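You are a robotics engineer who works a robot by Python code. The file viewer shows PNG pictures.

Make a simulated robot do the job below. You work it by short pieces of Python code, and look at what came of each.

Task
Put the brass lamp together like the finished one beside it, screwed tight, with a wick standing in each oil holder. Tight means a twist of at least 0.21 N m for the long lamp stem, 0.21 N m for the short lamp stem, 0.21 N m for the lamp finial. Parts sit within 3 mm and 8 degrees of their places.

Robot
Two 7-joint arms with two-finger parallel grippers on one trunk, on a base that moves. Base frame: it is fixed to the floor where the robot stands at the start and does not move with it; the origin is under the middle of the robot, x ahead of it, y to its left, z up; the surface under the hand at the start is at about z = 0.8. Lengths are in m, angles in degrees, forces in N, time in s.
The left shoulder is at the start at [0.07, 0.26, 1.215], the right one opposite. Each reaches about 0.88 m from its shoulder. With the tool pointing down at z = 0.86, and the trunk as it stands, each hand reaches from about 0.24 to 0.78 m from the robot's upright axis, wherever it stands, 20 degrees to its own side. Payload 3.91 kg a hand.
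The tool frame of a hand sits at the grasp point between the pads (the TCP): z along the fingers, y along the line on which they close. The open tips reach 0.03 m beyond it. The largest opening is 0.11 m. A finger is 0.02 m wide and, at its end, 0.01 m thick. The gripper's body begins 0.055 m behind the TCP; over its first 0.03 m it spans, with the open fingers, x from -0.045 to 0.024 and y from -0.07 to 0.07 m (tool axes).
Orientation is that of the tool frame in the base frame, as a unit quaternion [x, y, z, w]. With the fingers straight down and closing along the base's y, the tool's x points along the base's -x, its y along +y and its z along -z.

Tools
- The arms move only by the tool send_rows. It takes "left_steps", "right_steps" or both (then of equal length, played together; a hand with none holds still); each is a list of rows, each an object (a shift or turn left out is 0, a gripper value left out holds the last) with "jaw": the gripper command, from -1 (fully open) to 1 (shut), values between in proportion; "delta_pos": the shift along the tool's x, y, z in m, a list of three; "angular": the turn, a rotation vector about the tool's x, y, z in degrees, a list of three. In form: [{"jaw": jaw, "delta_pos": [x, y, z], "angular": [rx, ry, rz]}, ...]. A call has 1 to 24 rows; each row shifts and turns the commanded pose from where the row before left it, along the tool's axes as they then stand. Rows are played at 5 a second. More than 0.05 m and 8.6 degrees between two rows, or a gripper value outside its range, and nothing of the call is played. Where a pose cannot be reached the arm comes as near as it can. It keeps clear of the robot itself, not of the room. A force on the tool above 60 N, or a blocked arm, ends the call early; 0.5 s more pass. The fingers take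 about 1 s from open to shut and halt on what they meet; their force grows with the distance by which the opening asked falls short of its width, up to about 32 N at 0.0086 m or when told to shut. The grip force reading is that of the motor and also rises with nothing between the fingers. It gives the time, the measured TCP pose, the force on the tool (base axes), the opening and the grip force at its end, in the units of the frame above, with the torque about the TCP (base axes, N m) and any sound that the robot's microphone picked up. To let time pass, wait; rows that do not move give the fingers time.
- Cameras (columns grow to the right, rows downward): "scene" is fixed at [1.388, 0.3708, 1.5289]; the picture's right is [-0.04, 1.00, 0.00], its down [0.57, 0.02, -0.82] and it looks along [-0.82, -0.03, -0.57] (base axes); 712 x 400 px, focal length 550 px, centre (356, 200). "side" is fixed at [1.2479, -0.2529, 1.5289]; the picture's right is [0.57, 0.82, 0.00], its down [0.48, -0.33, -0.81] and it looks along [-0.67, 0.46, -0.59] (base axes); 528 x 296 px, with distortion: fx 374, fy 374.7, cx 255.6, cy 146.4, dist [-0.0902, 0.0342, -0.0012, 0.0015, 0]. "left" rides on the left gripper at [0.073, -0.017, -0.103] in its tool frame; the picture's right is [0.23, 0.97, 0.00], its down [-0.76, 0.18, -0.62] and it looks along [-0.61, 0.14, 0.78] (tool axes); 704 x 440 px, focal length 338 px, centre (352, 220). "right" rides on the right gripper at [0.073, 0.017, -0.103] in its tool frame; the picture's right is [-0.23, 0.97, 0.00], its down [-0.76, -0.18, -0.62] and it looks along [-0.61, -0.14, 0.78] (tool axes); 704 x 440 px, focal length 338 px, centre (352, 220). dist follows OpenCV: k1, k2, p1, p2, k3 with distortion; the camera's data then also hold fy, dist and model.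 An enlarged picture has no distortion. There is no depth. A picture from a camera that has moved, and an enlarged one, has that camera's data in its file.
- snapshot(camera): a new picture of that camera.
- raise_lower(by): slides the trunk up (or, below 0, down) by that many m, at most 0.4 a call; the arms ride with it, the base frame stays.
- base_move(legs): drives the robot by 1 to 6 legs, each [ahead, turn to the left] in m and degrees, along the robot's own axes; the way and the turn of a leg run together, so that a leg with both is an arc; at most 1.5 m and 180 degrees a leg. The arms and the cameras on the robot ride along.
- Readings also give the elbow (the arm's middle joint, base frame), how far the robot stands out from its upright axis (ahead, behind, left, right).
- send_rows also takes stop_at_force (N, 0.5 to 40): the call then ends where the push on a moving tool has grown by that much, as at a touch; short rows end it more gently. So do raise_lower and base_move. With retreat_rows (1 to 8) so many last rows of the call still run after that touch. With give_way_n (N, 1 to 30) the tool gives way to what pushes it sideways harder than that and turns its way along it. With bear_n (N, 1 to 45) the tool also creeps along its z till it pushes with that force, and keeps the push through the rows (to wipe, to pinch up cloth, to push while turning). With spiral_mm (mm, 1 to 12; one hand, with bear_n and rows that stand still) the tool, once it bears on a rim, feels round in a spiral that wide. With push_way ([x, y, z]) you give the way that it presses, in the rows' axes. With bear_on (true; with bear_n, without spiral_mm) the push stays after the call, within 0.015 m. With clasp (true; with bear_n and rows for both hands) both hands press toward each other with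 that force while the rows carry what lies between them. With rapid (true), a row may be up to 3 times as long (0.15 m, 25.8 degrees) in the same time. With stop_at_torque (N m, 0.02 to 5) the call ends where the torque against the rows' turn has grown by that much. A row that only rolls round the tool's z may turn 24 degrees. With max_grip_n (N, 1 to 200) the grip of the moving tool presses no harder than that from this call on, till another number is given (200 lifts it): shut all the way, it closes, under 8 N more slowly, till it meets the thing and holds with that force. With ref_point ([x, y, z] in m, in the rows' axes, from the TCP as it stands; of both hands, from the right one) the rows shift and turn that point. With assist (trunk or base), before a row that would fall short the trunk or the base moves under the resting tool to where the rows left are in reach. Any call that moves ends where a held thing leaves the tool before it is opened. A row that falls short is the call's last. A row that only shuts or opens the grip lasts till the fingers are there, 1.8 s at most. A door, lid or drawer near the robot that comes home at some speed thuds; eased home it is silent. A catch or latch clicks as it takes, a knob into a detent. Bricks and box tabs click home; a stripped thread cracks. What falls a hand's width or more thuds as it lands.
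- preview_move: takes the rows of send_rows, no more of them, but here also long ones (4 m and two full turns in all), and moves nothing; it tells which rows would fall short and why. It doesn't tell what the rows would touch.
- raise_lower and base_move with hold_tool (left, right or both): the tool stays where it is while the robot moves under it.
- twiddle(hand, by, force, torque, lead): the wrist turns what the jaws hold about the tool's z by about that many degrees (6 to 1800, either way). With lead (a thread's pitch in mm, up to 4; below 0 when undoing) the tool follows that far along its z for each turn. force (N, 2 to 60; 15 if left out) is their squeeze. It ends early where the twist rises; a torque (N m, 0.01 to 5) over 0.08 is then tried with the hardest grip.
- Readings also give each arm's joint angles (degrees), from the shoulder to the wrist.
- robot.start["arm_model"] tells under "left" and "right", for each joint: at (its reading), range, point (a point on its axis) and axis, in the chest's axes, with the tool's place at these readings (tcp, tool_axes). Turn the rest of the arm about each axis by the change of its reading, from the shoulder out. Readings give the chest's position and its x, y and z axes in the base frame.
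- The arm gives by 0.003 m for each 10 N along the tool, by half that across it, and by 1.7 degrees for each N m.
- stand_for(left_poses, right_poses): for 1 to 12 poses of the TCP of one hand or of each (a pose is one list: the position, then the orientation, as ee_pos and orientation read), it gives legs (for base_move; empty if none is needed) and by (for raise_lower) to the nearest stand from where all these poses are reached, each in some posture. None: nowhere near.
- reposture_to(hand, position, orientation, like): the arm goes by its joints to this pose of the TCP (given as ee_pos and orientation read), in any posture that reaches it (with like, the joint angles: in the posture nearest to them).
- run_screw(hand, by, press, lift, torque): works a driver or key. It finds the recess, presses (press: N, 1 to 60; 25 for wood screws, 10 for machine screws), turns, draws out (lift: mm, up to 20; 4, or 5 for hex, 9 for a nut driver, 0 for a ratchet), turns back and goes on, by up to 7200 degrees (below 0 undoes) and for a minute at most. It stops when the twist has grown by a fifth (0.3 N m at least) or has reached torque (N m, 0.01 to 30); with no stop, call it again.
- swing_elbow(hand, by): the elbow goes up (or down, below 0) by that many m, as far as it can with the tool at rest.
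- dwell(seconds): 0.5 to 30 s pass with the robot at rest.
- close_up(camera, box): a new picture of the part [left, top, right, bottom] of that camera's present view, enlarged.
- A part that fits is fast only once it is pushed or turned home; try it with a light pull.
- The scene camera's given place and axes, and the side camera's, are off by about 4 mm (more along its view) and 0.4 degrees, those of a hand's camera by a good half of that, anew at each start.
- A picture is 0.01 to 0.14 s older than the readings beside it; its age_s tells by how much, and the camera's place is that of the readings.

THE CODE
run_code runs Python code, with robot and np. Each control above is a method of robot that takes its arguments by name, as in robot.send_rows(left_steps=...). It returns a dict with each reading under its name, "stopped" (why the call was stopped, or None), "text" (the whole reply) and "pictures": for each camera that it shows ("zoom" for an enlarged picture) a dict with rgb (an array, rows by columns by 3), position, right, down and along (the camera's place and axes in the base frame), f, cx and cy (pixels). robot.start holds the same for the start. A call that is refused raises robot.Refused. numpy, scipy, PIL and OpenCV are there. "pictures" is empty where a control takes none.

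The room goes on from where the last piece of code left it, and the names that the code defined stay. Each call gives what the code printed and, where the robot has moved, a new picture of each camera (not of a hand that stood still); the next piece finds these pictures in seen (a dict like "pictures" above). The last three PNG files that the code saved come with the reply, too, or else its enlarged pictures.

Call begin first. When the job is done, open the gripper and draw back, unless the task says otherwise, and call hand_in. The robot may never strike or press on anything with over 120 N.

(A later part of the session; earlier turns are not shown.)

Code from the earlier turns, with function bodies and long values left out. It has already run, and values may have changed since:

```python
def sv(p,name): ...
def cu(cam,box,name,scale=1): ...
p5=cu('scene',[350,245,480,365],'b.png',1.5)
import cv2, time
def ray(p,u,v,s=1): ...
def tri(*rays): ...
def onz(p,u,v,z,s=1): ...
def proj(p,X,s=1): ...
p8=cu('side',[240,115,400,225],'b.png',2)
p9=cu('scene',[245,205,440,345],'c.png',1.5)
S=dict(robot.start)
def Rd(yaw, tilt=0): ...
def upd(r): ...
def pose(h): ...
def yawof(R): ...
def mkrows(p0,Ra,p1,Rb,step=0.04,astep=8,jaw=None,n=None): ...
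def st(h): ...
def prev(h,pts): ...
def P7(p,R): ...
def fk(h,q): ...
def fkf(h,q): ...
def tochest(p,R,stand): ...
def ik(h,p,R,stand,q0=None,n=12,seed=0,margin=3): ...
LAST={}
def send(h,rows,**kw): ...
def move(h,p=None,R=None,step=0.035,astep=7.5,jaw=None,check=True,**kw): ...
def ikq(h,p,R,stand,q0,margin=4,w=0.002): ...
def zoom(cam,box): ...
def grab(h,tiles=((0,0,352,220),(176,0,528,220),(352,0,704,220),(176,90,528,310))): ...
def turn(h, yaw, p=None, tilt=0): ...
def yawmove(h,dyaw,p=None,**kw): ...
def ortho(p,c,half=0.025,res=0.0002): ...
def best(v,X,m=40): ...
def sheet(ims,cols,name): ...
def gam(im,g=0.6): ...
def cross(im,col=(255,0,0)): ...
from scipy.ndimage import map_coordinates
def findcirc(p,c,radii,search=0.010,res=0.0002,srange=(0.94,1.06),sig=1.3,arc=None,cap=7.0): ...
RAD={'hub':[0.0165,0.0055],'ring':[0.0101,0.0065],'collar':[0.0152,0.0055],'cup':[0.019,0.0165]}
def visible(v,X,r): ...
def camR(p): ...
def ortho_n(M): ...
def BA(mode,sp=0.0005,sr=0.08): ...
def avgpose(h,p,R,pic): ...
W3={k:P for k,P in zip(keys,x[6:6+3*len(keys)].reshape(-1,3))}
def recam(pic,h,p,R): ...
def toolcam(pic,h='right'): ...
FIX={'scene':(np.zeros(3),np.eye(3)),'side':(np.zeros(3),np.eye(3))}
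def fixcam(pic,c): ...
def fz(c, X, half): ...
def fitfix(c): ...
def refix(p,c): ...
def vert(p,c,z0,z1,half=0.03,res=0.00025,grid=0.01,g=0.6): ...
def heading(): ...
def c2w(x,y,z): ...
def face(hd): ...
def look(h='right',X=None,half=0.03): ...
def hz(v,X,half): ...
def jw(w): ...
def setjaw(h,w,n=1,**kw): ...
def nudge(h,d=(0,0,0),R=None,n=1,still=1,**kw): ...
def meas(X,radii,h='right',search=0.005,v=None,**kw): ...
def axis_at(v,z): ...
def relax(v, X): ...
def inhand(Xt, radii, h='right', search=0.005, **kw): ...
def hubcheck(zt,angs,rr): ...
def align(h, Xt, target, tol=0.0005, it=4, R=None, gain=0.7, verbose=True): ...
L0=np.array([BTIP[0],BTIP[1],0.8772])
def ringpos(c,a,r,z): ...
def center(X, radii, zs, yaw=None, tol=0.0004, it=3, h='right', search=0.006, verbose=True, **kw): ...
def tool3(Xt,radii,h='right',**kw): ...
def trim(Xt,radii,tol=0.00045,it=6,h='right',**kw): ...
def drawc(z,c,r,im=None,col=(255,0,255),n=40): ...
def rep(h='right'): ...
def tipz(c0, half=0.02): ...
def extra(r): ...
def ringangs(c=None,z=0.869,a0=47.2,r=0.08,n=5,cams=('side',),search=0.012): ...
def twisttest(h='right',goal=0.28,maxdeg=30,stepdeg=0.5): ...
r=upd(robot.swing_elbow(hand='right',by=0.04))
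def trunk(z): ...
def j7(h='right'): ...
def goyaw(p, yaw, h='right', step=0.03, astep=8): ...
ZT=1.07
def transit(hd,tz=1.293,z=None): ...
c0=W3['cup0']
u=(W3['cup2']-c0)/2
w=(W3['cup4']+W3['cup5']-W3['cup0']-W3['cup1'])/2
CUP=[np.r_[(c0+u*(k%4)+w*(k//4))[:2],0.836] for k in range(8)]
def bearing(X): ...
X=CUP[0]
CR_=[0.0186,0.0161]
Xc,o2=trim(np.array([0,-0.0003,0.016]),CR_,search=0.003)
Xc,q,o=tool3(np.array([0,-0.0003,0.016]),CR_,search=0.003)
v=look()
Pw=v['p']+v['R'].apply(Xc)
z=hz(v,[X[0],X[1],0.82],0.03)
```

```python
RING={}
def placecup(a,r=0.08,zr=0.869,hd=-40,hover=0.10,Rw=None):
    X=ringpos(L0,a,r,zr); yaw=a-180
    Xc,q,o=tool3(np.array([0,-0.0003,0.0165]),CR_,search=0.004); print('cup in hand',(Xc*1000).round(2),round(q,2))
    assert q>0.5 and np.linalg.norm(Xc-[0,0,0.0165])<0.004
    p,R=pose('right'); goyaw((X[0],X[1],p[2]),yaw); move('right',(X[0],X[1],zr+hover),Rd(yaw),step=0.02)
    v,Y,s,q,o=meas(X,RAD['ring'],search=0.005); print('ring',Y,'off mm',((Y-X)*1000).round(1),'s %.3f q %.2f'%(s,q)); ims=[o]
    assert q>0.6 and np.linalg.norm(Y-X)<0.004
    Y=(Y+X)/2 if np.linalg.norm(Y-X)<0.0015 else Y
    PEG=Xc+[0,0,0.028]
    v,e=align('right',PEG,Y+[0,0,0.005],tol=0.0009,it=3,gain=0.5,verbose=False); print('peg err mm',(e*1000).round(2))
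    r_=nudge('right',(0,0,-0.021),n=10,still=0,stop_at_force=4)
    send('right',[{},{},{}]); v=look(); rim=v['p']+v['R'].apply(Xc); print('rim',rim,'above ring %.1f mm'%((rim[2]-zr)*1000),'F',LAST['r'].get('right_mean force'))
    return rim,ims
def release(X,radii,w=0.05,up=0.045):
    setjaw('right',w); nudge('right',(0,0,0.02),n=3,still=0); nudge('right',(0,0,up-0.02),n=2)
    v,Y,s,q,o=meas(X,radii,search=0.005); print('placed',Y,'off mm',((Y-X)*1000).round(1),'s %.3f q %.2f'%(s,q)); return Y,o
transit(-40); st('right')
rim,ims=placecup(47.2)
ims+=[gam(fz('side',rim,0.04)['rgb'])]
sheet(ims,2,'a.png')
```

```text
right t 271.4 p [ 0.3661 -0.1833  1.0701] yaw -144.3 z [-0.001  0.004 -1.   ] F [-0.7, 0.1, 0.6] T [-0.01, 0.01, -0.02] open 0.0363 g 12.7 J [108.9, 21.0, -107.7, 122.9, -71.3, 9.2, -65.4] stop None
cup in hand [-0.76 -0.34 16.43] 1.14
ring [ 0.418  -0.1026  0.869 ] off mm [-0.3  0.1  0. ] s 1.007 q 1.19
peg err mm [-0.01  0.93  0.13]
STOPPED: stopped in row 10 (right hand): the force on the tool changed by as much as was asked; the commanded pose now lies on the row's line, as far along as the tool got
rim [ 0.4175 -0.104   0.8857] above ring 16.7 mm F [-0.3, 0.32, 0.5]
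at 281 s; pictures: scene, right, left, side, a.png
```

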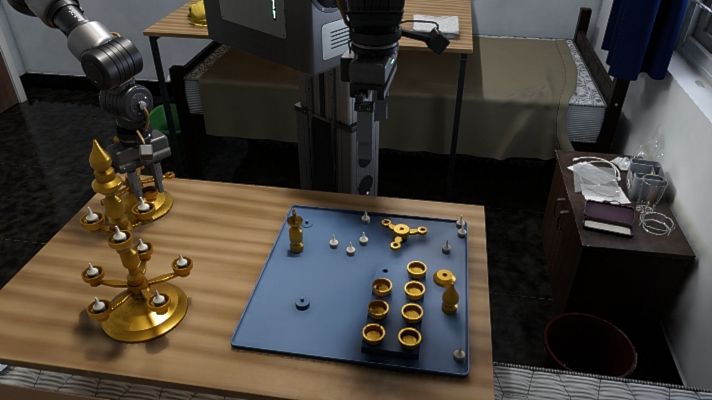

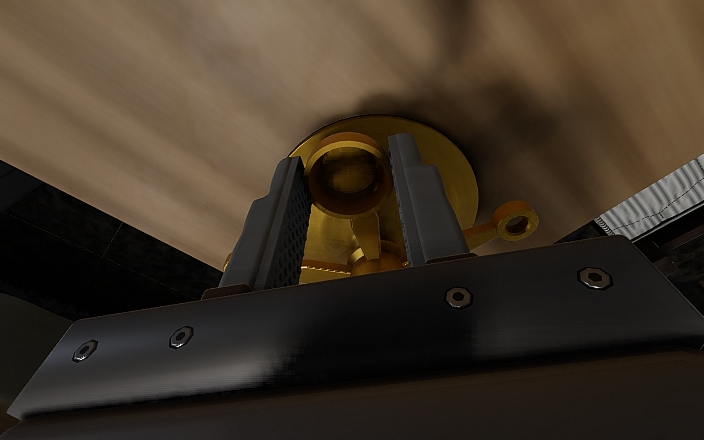

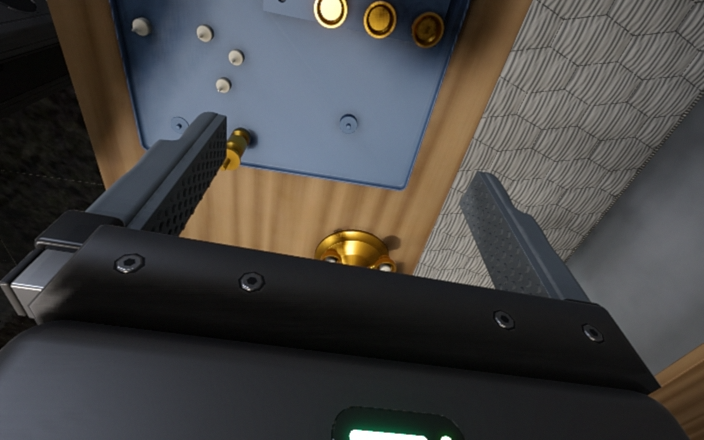

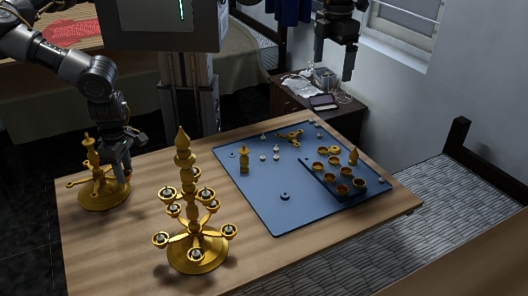

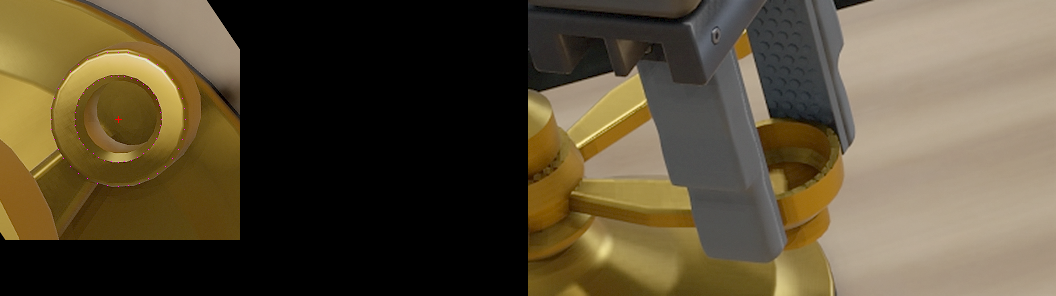

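```python
PL={}
PL[47],o=release(ringpos(L0,47.2,0.08,0.8855),CR_); out=[o]
def pickcup(k,nextyaw,hd=44,tz=1.293,hdp=-40):
    X=CUP[k]; transit(hd); setjaw('right',0.05)
    y=nextyaw+(hd-hdp); rel=(y-hd)%360-360; rel=np.clip(rel,-300,-50); y=rel+hd
    if tz<1.28:
        p,R=pose('right'); trunk(tz)
    goyaw((X[0],X[1],0.96),y); move('right',(X[0],X[1],0.888),Rd(y))
    v,Xw,e,o=center(X,CR_,[0.87,0.852],it=1,verbose=False); assert np.linalg.norm(Xw-X)<0.004
    Xc,o2=trim(np.array([0,-0.0003,0.016]),CR_,search=0.003,tol=0.0006,it=4)
    send('right',[{'jaw':1}],max_grip_n=15); send('right',[{}]); print('grip',S['right_opening'],S['right_grasp_force']); assert 0.034<S['right_opening']<0.039
    nudge('right',(0,0,0.02),n=5,still=0); nudge('right',(0,0,0.03),n=2,still=0)
def docup(k,a,r=0.08,zr=0.869,tz=1.293,hd=44,hdp=-40,tzp=1.293):
    pickcup(k,a-180,hd,tz,hdp); transit(hdp,tz=tzp); rim,ims=placecup(a,r,zr)
    assert abs(rim[2]-zr-0.0163)<0.002, 'not seated'
    Y,o=release(ringpos(L0,a,r,zr+0.0165),CR_); PL[(round(a),r)]=Y; st('right'); return ims+[o]
out+=docup(1,119.2); sheet(out,3,'a.png')
```

```text
placed [ 0.419  -0.1043  0.8855] off mm [ 0.7 -1.5  0. ] s 0.998 q 1.14
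  trim 0 [ 0.16  0.17 16.05] 1.13
grip 0.0364 15.8
cup in hand [ 0.01 -0.37 16.27] 0.86
ring [ 0.325  -0.0929  0.869 ] off mm [ 0.1 -1.2  0. ] s 1.012 q 1.15
peg err mm [ 0.01 -0.68  0.1 ]
STOPPED: stopped in row 10 (right hand): the force on the tool changed by as much as was asked; the commanded pose now lies on the row's line, as far along as the tool got
rim [ 0.3243 -0.0925  0.8854] above ring 16.4 mm F [0.09, -0.12, 0.16]
placed [ 0.325  -0.0924  0.8855] off mm [ 0.2 -0.8  0. ] s 1.004 q 1.03
right t 319.0 p [ 0.3256 -0.0917  0.9478] yaw -60.8 z [ 0.005  0.001 -1.   ] F [0.0, 0.0, -1.1] T [0.0, -0.03, -0.01] open 0.0507 g 0.1 J [95.2, 6.8, -118.6, 130.0, -64.6, -13.7, -130.5] stop None
at 319 s; pictures: scene, right, side, a.png
```

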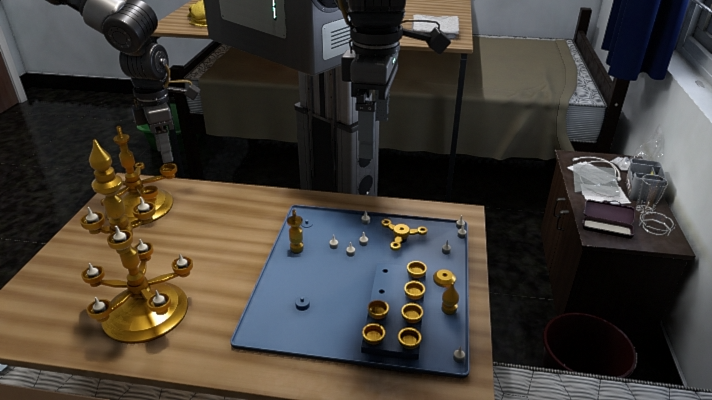

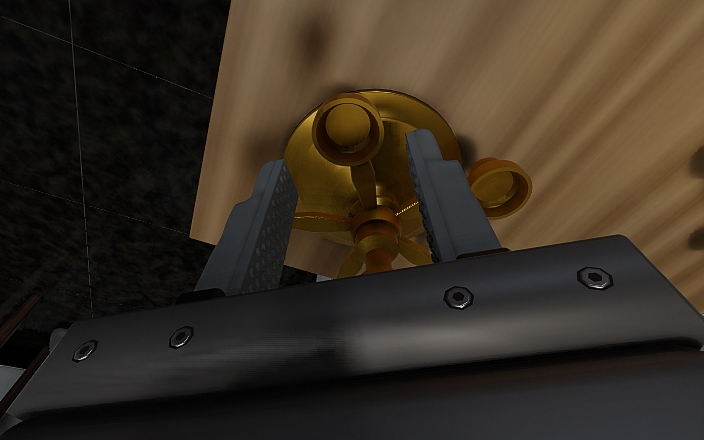

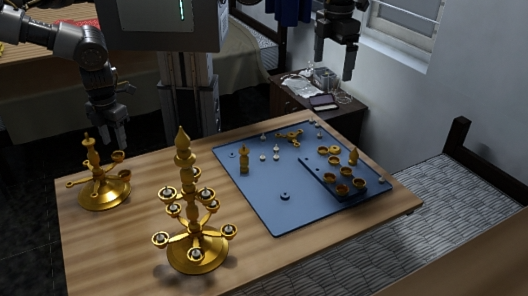

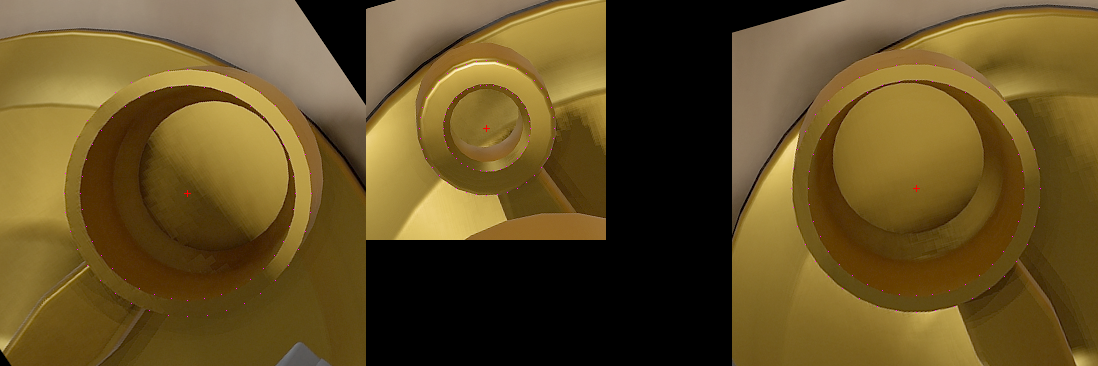

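```python
DY={191:15}
def placecup(a,r=0.08,zr=0.869,hd=-40,hover=0.10):
    X=ringpos(L0,a,r,zr); yaw=a-180+DY.get(round(a),0)
    Xc,q,o=tool3(np.array([0,-0.0003,0.0165]),CR_,search=0.004); print('cup in hand',(Xc*1000).round(2),round(q,2))
    assert q>0.5 and np.linalg.norm(Xc-[0,0,0.0165])<0.004
    p,R=pose('right'); goyaw((X[0],X[1],p[2]),yaw); move('right',(X[0],X[1],zr+hover),Rd(yaw),step=0.02)
    v,Y,s,q,o=meas(X,RAD['ring'],search=0.005); print('ring',Y,'off mm',((Y-X)*1000).round(1),'s %.3f q %.2f'%(s,q)); ims=[o]
    assert q>0.6 and np.linalg.norm(Y-X)<0.004
    Y=(Y+X)/2 if np.linalg.norm(Y-X)<0.0015 else Y
    PEG=Xc+[0,0,0.028]
    v,e=align('right',PEG,Y+[0,0,0.005],tol=0.0008,it=3,gain=0.5,verbose=False); print('peg err mm',(e*1000).round(2))
    r_=nudge('right',(0,0,-0.021),n=10,still=0,stop_at_force=4)
    send('right',[{},{},{}]); v=look(); rim=v['p']+v['R'].apply(Xc); print('rim',rim,'above ring %.1f mm'%((rim[2]-zr)*1000),'F',LAST['r'].get('right_mean force'))
    return rim,ims
out=docup(4,335.2)+docup(5,263.2); sheet(out,4,'a.png')
```

```text
trim 3 [-0.48 -0.22 15.98] 0.92
grip 0.034 15.5
Traceback (most recent call last):
  File "code45", line 16, in <module>
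    out=docup(4,335.2)+docup(5,263.2); sheet(out,4,'a.png')
        ~~~~~^^^^^^^^^
  File "code44", line 15, in docup
    pickcup(k,a-180,hd,tz,hdp); transit(hdp,tz=tzp); rim,ims=placecup(a,r,zr)
    ~~~~~~~^^^^^^^^^^^^^^^^^^^
  File "code44", line 12, in pickcup
    send('right',[{'jaw':1}],max_grip_n=15); send('right',[{}]); print('grip',S['right_opening'],S['right_grasp_force']); assert 0.034<S['right_opening']<0.039
                                                                                                                                 ^^^^^^^^^^^^^^^^^^^^^^^^^^^^^^
AssertionError
at 337 s; pictures: scene, right, left, side, 605_zoom.png, 608_zoom.png, 611_zoom.png
```

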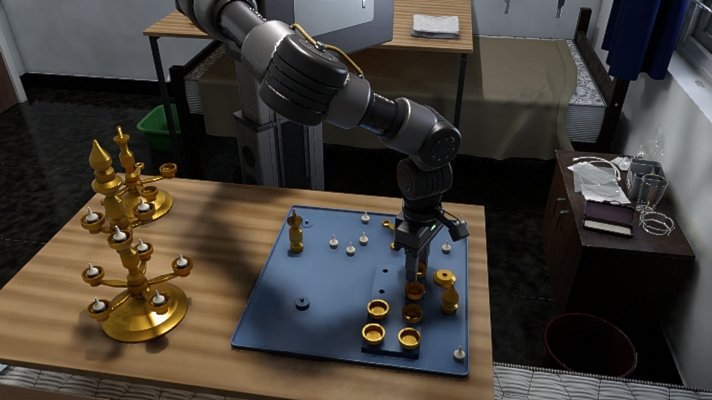

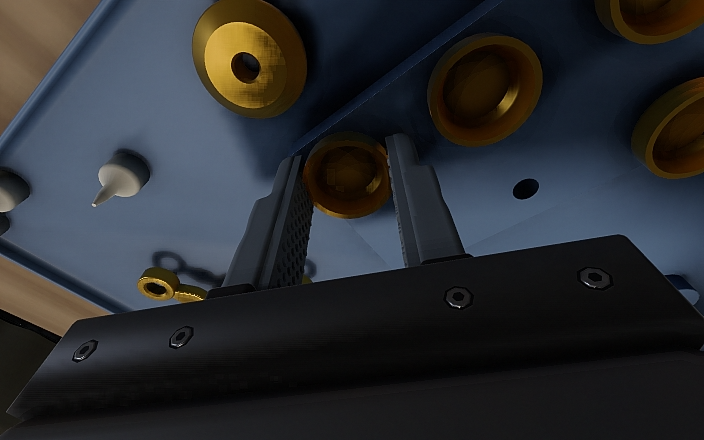

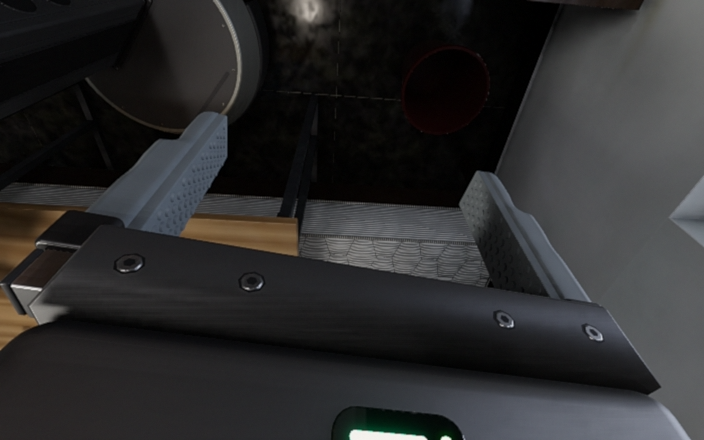

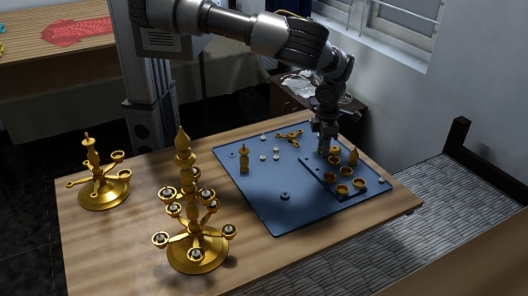

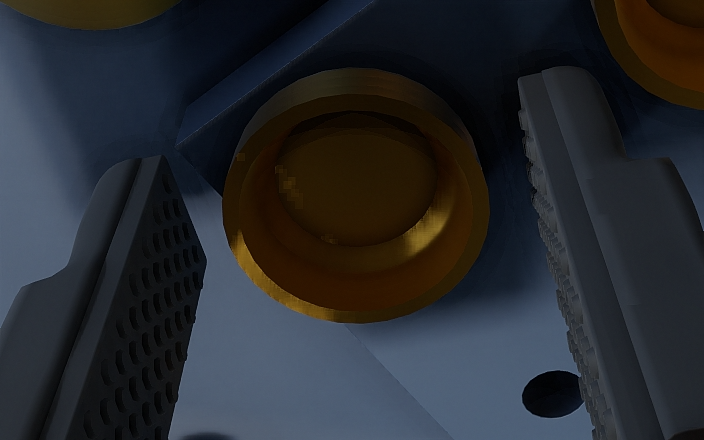

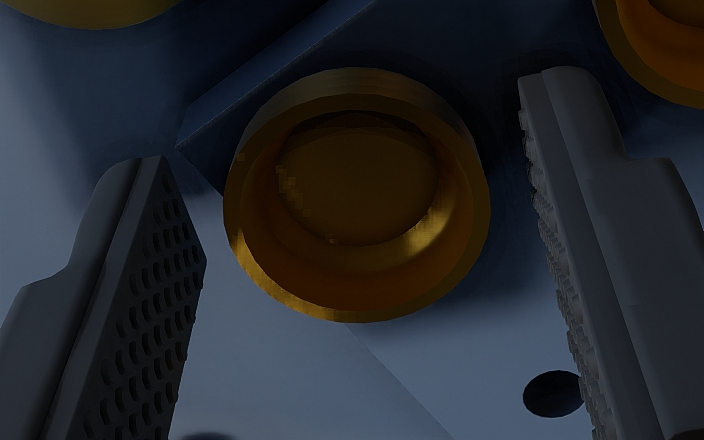

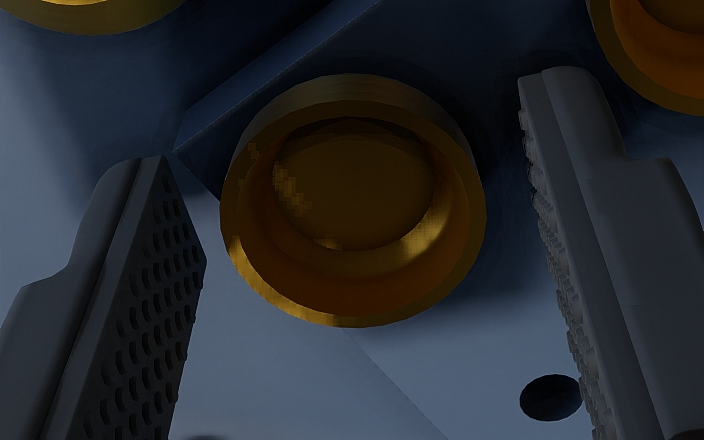

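```python
send('right',[{},{}]); st('right')
nudge('right',(0,0,0.02),n=5,still=0); nudge('right',(0,0,0.03),n=2,still=3); st('right')
Xc,q,o=tool3(np.array([0,-0.0003,0.016]),CR_,search=0.003); print(Xc*1000,q)
v=look(); Pw=v['p']+v['R'].apply(Xc)
sheet([vert(fz(c,Pw-[0,0,0.02],0.05),Pw,Pw[2]-0.04,Pw[2]+0.02,0.03,0.00015,0.005) for c in FIX]+[o],3,'a.png')
```

```text
right t 337.1 p [0.5942 0.4641 0.8515] yaw -120.8 z [ 0.001  0.007 -1.   ] F [-0.2, 0.3, 0.1] T [-0.02, 0.01, 0.03] open 0.0338 g 15.4 J [83.7, 12.7, -118.5, 85.2, -59.5, -3.9, -32.8] stop None
right t 339.5 p [0.5933 0.4627 0.9016] yaw -120.8 z [ 0.001  0.007 -1.   ] F [1.0, 0.0, -0.9] T [0.03, 0.0, -0.01] open 0.0338 g 15.0 J [88.8, 14.4, -115.7, 91.0, -63.8, -1.8, -29.4] stop None
[-0.3149 -0.4321 15.6223] 0.9542499869520651
at 340 s; pictures: scene, right, side, a.png
```

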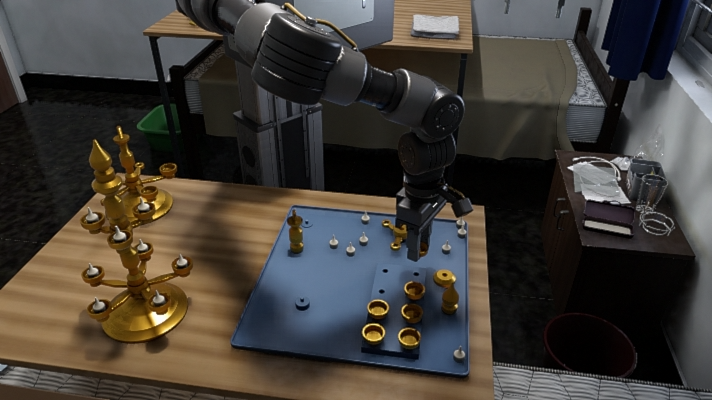

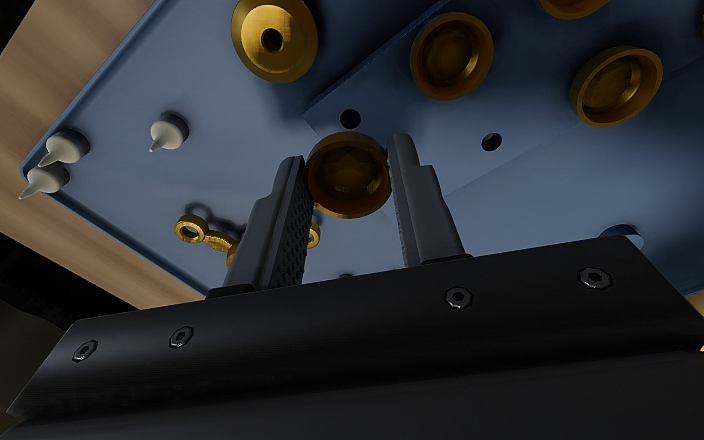

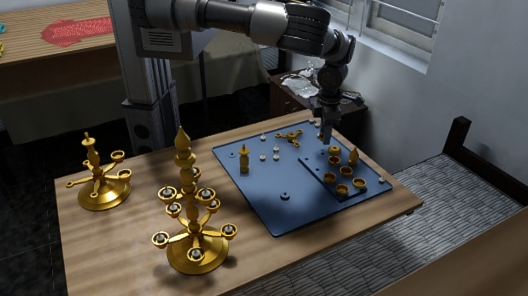

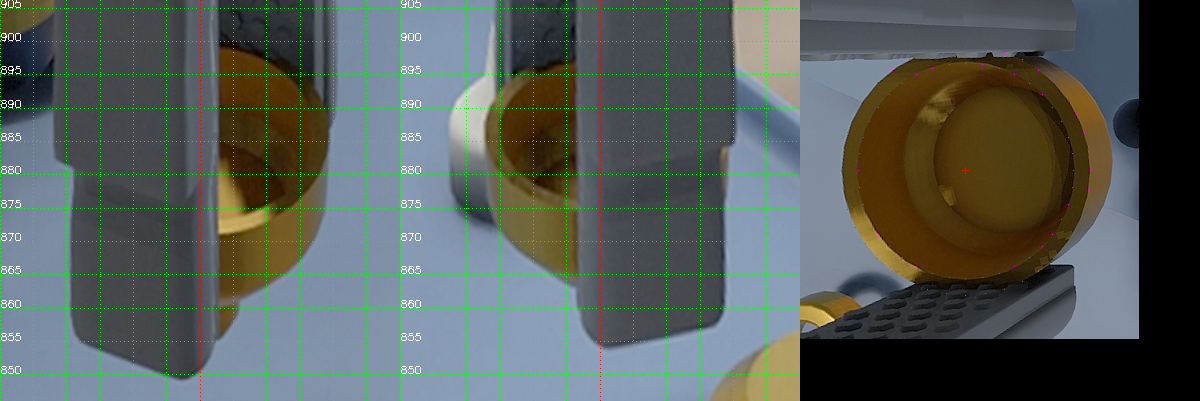

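```python
def pickcup(k,nextyaw,hd=44,tz=1.293,hdp=-40):
    X=CUP[k]; transit(hd); setjaw('right',0.05)
    y=nextyaw+(hd-hdp); rel=(y-hd)%360-360; rel=np.clip(rel,-300,-50); y=rel+hd
    if tz<1.28: trunk(tz)
    goyaw((X[0],X[1],0.96),y); move('right',(X[0],X[1],0.888),Rd(y))
    v,Xw,e,o=center(X,CR_,[0.87,0.852],it=1,verbose=False); assert np.linalg.norm(Xw-X)<0.004
    Xc,o2=trim(np.array([0,-0.0003,0.016]),CR_,search=0.003,tol=0.0006,it=4)
    send('right',[{'jaw':1}],max_grip_n=12); send('right',[{}]); print('grip',S['right_opening'],S['right_grasp_force']); assert 0.033<S['right_opening']<0.039
    nudge('right',(0,0,0.02),n=5,still=0); nudge('right',(0,0,0.03),n=2,still=0)
def finishcup(a,r=0.08,zr=0.869,hdp=-40,tzp=1.293):
    transit(hdp,tz=tzp); rim,ims=placecup(a,r,zr)
    assert abs(rim[2]-zr-0.0163)<0.002, 'not seated'
    Y,o=release(ringpos(L0,a,r,zr+0.0165),CR_); PL[(round(a),r)]=Y; st('right'); return ims+[o]
out=finishcup(335.2)+docup(5,263.2); sheet(out,4,'a.png')
```

```text
cup in hand [-0.31 -0.3  15.49] 1.52
ring [ 0.4365 -0.1966  0.869 ] off mm [ 0.  -1.5  0. ] s 0.994 q 1.39
peg err mm [0.39 0.2  0.8 ]
STOPPED: stopped in row 10 (right hand): the force on the tool changed by as much as was asked; the commanded pose now lies on the row's line, as far along as the tool got
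rim [ 0.4365 -0.1955  0.8852] above ring 16.2 mm F [-0.69, 0.79, 0.35]
placed [ 0.4371 -0.1957  0.8855] off mm [ 0.6 -0.7  0. ] s 1.000 q 1.44
right t 357.2 p [ 0.4359 -0.1965  0.9451] yaw 155.2 z [ 0.004 -0.001 -1.   ] F [0.2, 0.3, -0.2] T [0.0, 0.03, 0.02] open 0.0499 g 0.2 J [94.6, 12.4, -116.2, 99.5, -64.2, 0.2, -19.1] stop None
  trim 1 [ 0.   -0.26 16.68] 0.97
grip 0.0367 9.8
cup in hand [-0.31 -0.32 16.3 ] 1.08
ring [ 0.3535 -0.2414  0.869 ] off mm [-0.9 -0.5  0. ] s 0.990 q 1.61
peg err mm [ 0.27  0.59 -0.07]
STOPPED: stopped in row 10 (right hand): the force on the tool changed by as much as was asked; the commanded pose now lies on the row's line, as far along as the tool got
rim [ 0.3542 -0.2414  0.8855] above ring 16.5 mm F [-0.23, 0.06, 0.6]
placed [ 0.3538 -0.2418  0.8855] off mm [-0.7 -0.9  0. ] s 0.998 q 1.65
right t 395.5 p [ 0.3527 -0.2416  0.9463] yaw 83.5 z [-0.003 -0.003 -1.   ] F [0.1, -0.6, 0.0] T [0.0, 0.02, 0.0] open 0.0501 g 0.1 J [96.8, 26.1, -119.6, 113.7, -63.2, -4.8, 51.8] stop None
at 396 s; pictures: scene, right, left, side, a.png
```

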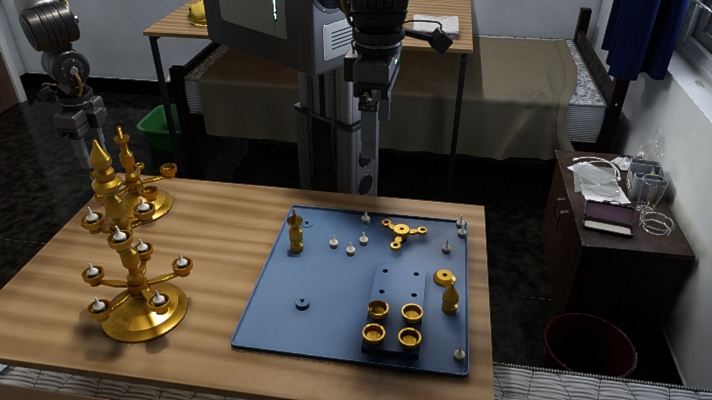

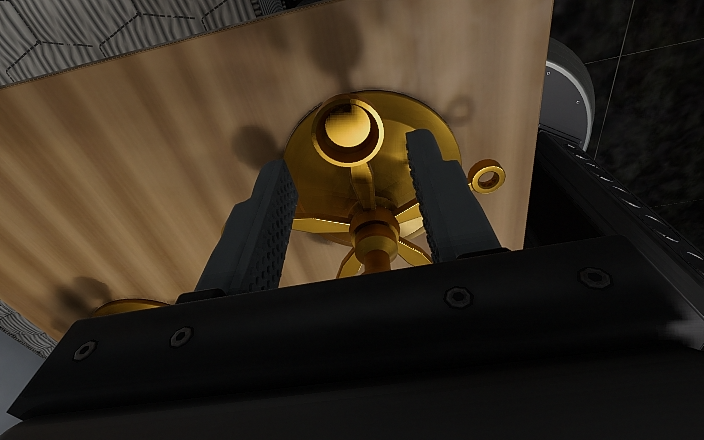

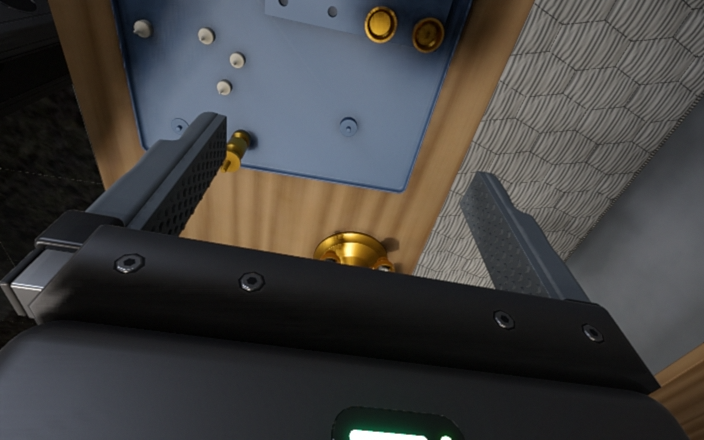

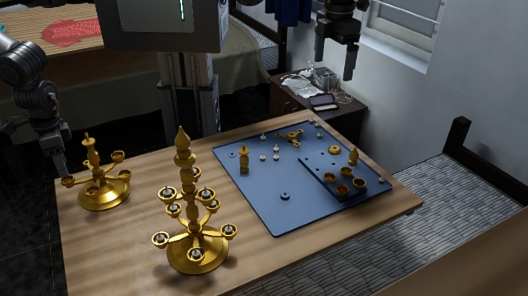

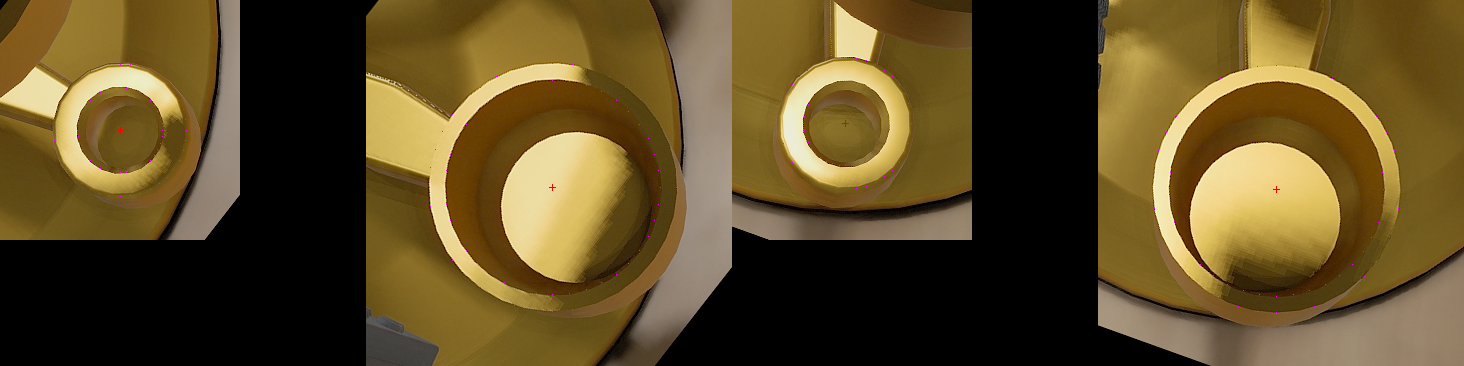

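```python
out=docup(2,191.2); sheet(out,4,'a.png'); print(PL)
sheet([gam(fz('side',L0,0.1)['rgb'])],1,'b.png')
```

```text
trim 0 [ 0.13  0.03 16.52] 1.04
grip 0.0339 9.8
cup in hand [ 0.19 -0.32 16.05] 0.87
ring [ 0.2854 -0.1772  0.869 ] off mm [-0.  -0.2  0. ] s 0.968 q 0.99
peg err mm [-0.01 -0.06  0.13]
STOPPED: stopped in row 10 (right hand): the force on the tool changed by as much as was asked; the commanded pose now lies on the row's line, as far along as the tool got
rim [ 0.2853 -0.1772  0.8856] above ring 16.6 mm F [-0.08, -0.08, 0.29]
placed [ 0.2841 -0.1783  0.8855] off mm [-1.3 -1.3  0. ] s 0.996 q 1.02
right t 431.7 p [ 0.2831 -0.1768  0.9467] yaw 26.1 z [ 0.  0. -1.] F [-0.4, -0.3, 0.1] T [0.0, 0.0, 0.0] open 0.0502 g 0.0 J [93.1, 26.2, -116.6, 133.4, -69.3, -14.8, 128.3] stop None
{47: array([ 0.419 , -0.1043,  0.8855]), (119, 0.08): array([ 0.325 , -0.0924,  0.8855]), (335, 0.08): array([ 0.4371, -0.1957,  0.8855]), (263, 0.08): array([ 0.3538, -0.2418,  0.8855]), (191, 0.08): array([ 0.2841, -0.1783,  0.8855])}
at 432 s; pictures: scene, right, left, side, a.png, b.png
```

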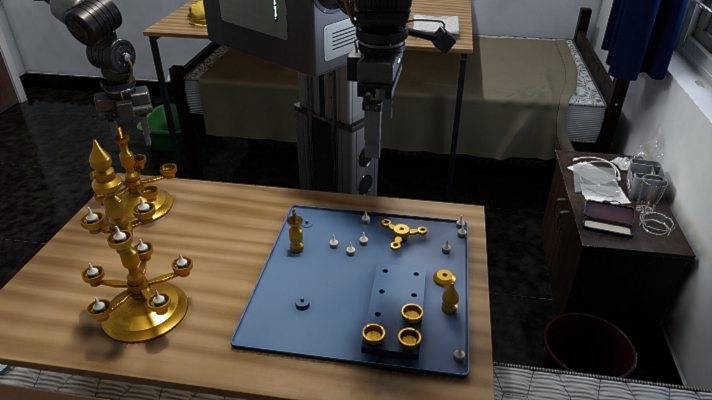

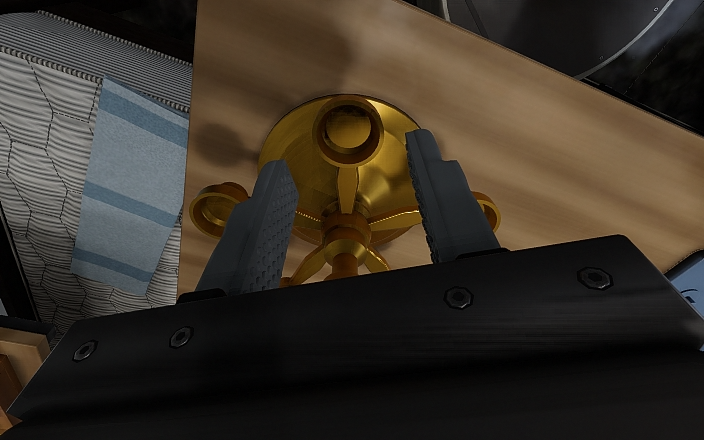

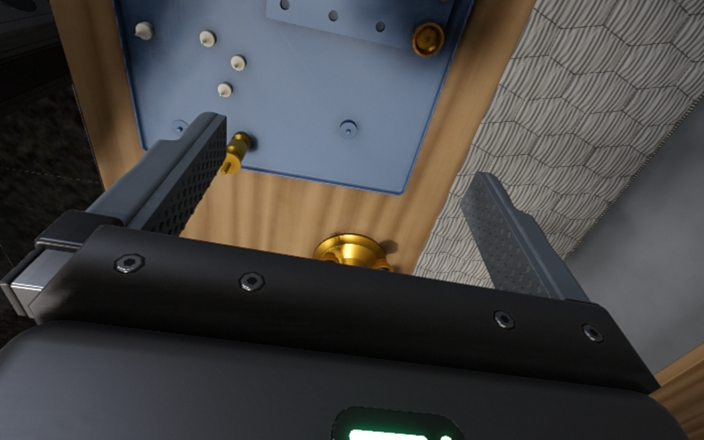

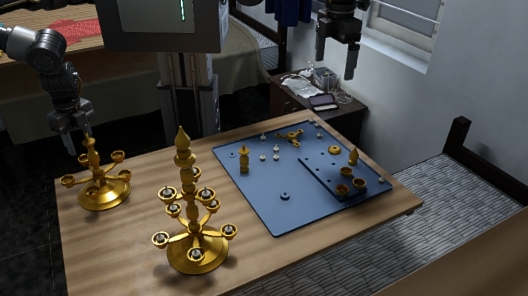

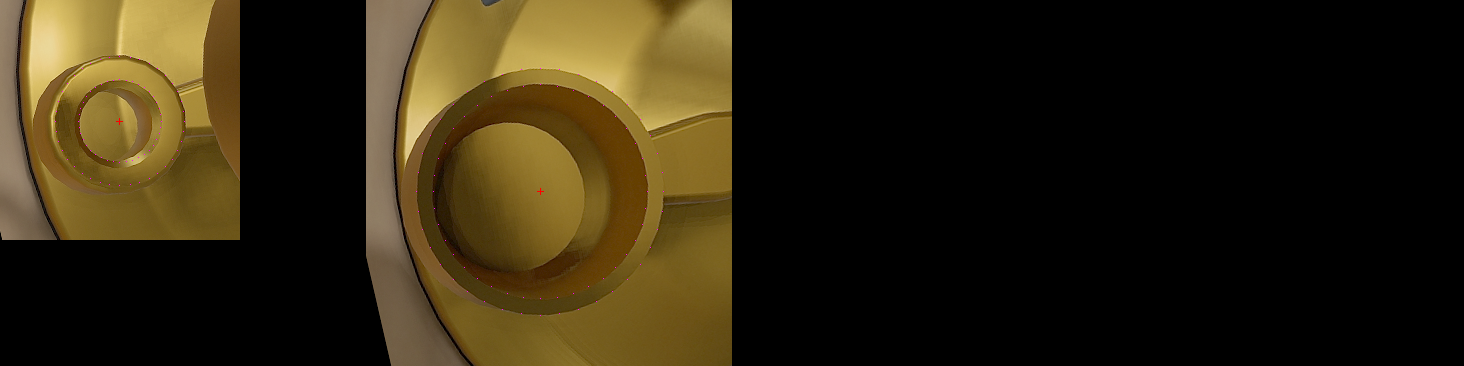

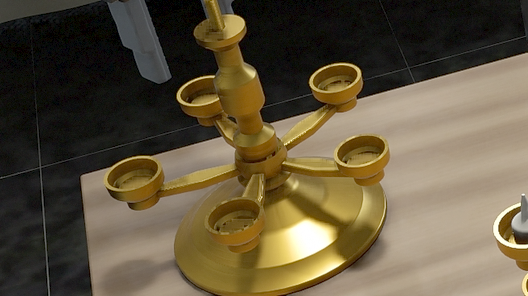

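```python
print(S['robot x, y, heading'])
f5,f8,f9=refix(p5,'scene'),refix(p8,'side'),refix(p9,'scene')
WK=[tri(ray(f9,*a,1.5),ray(f8,*b,2))[0] for a,b in [((633,26),(220,94)),((496,129),(218,199)),((569,160),(289,196)),((625,116),(289,154)),((982,151),(525,81)),((1044,45),(480,5)),((1050,84),(513,26))]]+[tri(ray(f5,763,506,1.5),ray(f8,864,318,2))[0]]
WPROF=np.array([(0,8.3),(1,9),(11,9),(12.5,8.2),(14.5,5),(17,2.8),(24,2.2),(31.3,0.7)])/1000
def silh(z,base,prof,up=(0,0,1)):
    H,Wd=z['rgb'].shape[:2]; K=2; m=np.zeros((H*K,Wd*K),np.uint8); th=np.linspace(0,2*np.pi,48,endpoint=False)
    C=[proj(z,np.array(base)+np.array(up)*h+r*np.c_[np.cos(th),np.sin(th),0*th]) for h,r in prof]
    for a,b in zip(C[:-1],C[1:]):
        cv2.fillConvexPoly(m,cv2.convexHull(np.round((np.r_[a,b]*K-0.5)*16).astype(np.int32)),255,shift=4)
    c=max(cv2.findContours(m,cv2.RETR_EXTERNAL,cv2.CHAIN_APPROX_NONE)[0],key=len)[:,0,:].astype(float)
    t=np.roll(c,-5,0)-np.roll(c,5,0); t/=np.linalg.norm(t,axis=1)[:,None]+1e-9
    return ((c+0.5)/K-0.5)[::6],np.c_[t[:,1],-t[:,0]][::6]
def fitsil(z,base,prof,up=(0,0,1),search=0.004,zref=0.012):
    base=np.array(base,float); P=base+np.array(up)*zref
    g=cv2.GaussianBlur(255*(z['rgb'].astype(np.float32)/255)**0.6,(0,0),1.5)
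    gx=cv2.Sobel(g,cv2.CV_32F,1,0,ksize=3)/8; gy=cv2.Sobel(g,cv2.CV_32F,0,1,ksize=3)/8
    A=(gx*gx).sum(-1);B=(gx*gy).sum(-1);C=(gy*gy).sum(-1)
    for it in range(2):
        c,n=silh(z,base,prof,up); P=base+np.array(up)*zref; ppm=z['f']/((P-z['position'])@z['along']); k=int(search*ppm) if it==0 else 4
        def sc(dx,dy,order):
            X=np.asarray(dx)[...,None]+c[:,0];Y=np.asarray(dy)[...,None]+c[:,1]; a,b,cc=[map_coordinates(M,[Y,X],order=order) for M in (A,B,C)]
            co,si=n[:,0],n[:,1]; rad=np.sqrt(np.maximum(a*co*co+2*b*co*si+cc*si*si,0)); tan=np.sqrt(np.maximum(a*si*si-2*b*co*si+cc*co*co,0))
            return np.log1p(np.maximum(rad-0.7*tan,0)/4).mean(-1)
        gg=np.arange(-k,k+1,1.0 if k<25 else 2.0); X,Y=np.meshgrid(gg,gg); M=sc(X,Y,0 if it==0 else 1); i=np.unravel_index(M.argmax(),M.shape)
        uv=proj(z,P)+[X[i],Y[i]]; base=base+(onz(z,uv[0],uv[1],P[2])-P)
    o=gam(z['rgb']).copy()
    for u,w in silh(z,base,prof,up)[0][::2]: cv2.circle(o,(int(round(u)),int(round(w))),1,(255,0,255),-1)
    return base,float(M.max()),o
transit(30); setjaw('right',0.03)
X=np.r_[WK[2][:2],0.806]; goyaw((X[0],X[1],0.95),-100); move('right',(X[0],X[1],0.885),Rd(-100)); st('right')
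v=look(); z=hz(v,X+[0,0,0.014],0.02); Y,q,o=fitsil(z,X,WPROF); print(Y,(Y-X)*1000,q)
sheet([o,vert(fz('scene',WK[0],0.04),WK[0],0.795,0.845,0.02,0.0001,0.005)],2,'a.png')
```

```text
[0.1299, 0.2014, -39.4]
right t 445.6 p [0.5213 0.3337 0.884 ] yaw -100.3 z [ 0.  0. -1.] F [0.1, -0.2, -0.2] T [0.03, 0.0, 0.01] open 0.0301 g 0.1 J [90.8, 5.8, -124.2, 110.3, -57.2, -10.5, -38.6] stop None
[0.5164 0.3308 0.806 ] [-4.2476 -2.9538  0.    ] 0.048894388734395396
at 446 s; pictures: scene, right, left, side, a.png
```

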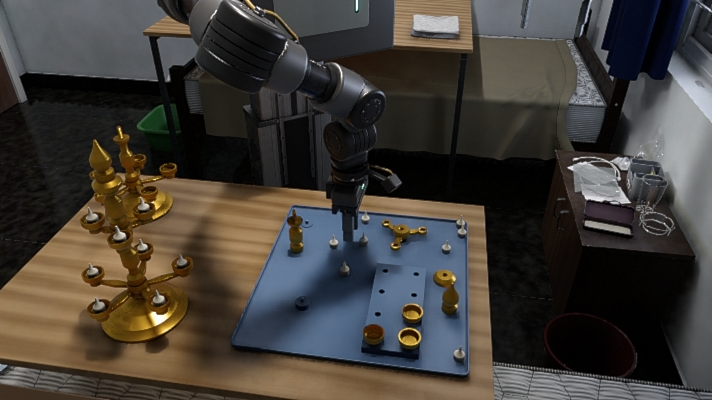

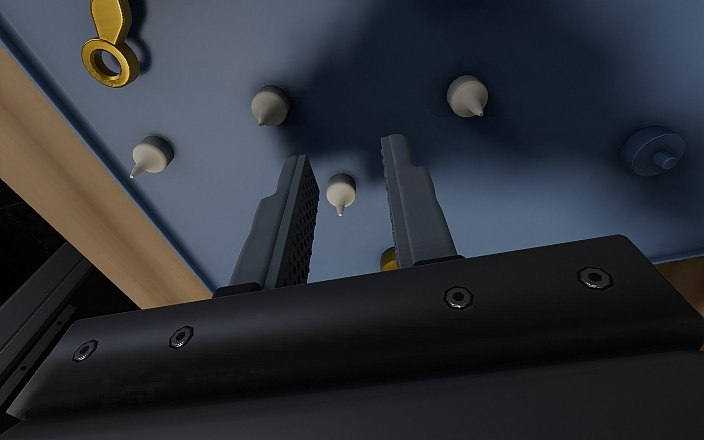

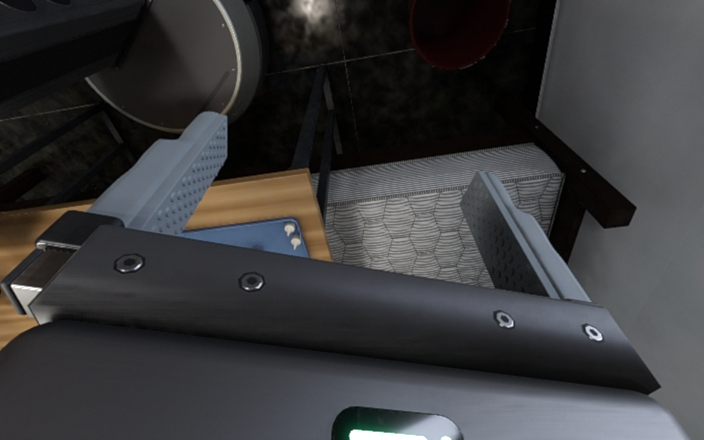

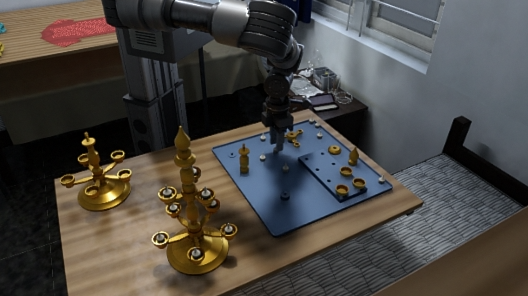

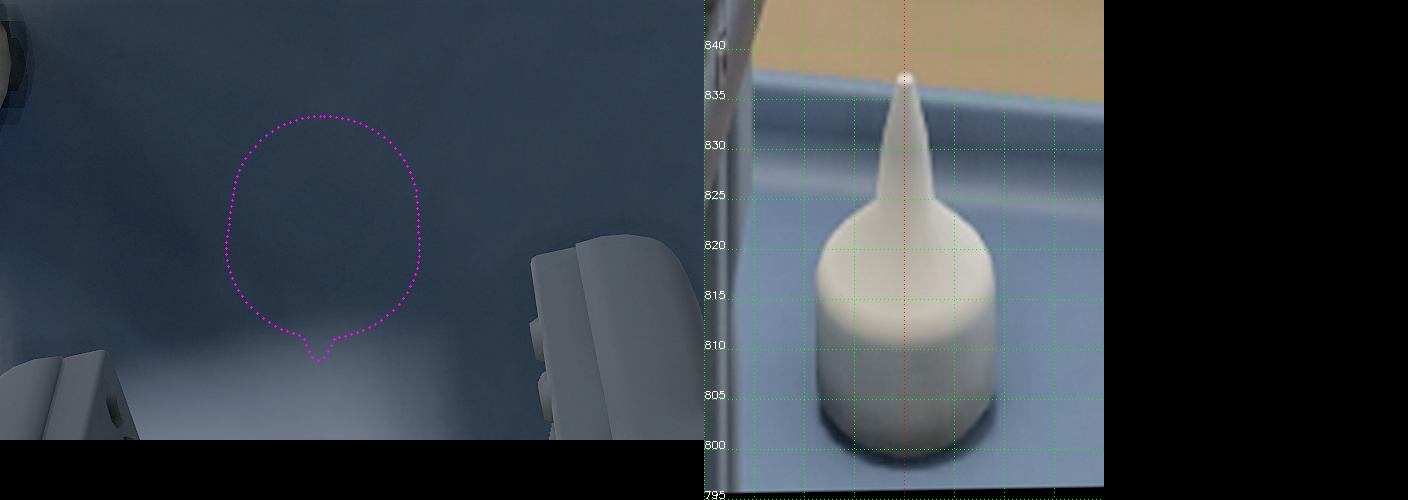

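```python
print(LAST['r']['text'][-400:])
g=onz(v['full'],467,95,0.818); print(g)
z=hz(v,g,0.022); Y,q,o=fitsil(z,np.r_[g[:2],0.806],WPROF,search=0.006); print(Y,q); ims=[o]
for c in FIX:
    z=fz(c,Y+[0,0,0.015],0.045); Y2,q,o=fitsil(z,Y,WPROF); print(c,Y2,q); ims.append(o)
WK[2]=np.r_[Y[:2],0.8373]
for k in range(8):
    for c in ['scene']:
        X=np.r_[WK[k][:2],0.806]; z=fz(c,X+[0,0,0.015],0.045); Y2,q,o=fitsil(z,X,WPROF); print(k,c,X,((Y2-X)*1000).round(1),round(q,2))
sheet(ims,2,'a.png')
sheet([gam(zoom('scene',[220,160,490,390])['rgb']),gam(fz('side',L0,0.1)['rgb'])],2,'b.png')
```

```text
, -124.2, 110.3, -57.2, -10.5, -38.6]
right_elbow: [0.6532, 0.1888, 1.2822]
right joints allow a turn about the tool's z of: [210.0, -140.0]
trunk travel left (down, up): [-0.803, 0.137]
robot x, y, heading: [0.1266, 0.2022, 30.0]
stands out: [0.512, 0.284, 0.644, 0.348]
chest position: [0.1297, 0.2023, 1.2921]
chest axes: [[0.8657, 0.5005, 0.0001], [-0.5005, 0.8657, -0.0001], [-0.0001, 0.0, 1.0]]
[0.5807 0.3272 0.818 ]
[0.5815 0.3239 0.806 ] 1.8974688402020936
scene [0.5808 0.3241 0.806 ] 1.3909720998577109
side [0.5813 0.3245 0.806 ] 1.2259237516408312
0 scene [0.4121 0.3621 0.806 ] [-0.8  0.2  0. ] 1.27
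1 scene [0.4996 0.2978 0.806 ] [-0.7 -0.   0. ] 1.17
2 scene [0.5815 0.3239 0.806 ] [-0.7  0.2  0. ] 1.4
3 scene [0.4867 0.3594 0.806 ] [0.4 0.  0. ] 0.96
4 scene [0.5099 0.529  0.806 ] [-1.8  1.1  0. ] 1.09
5 scene [0.4222 0.5694 0.806 ] [-0.4  0.5  0. ] 1.22
6 scene [0.4562 0.5679 0.806 ] [-1.9  1.1  0. ] 1.36
7 scene [0.7837 0.5227 0.806 ] [ 0.3 -0.3  0. ] 1.28
at 446 s; pictures: a.png, b.png
```

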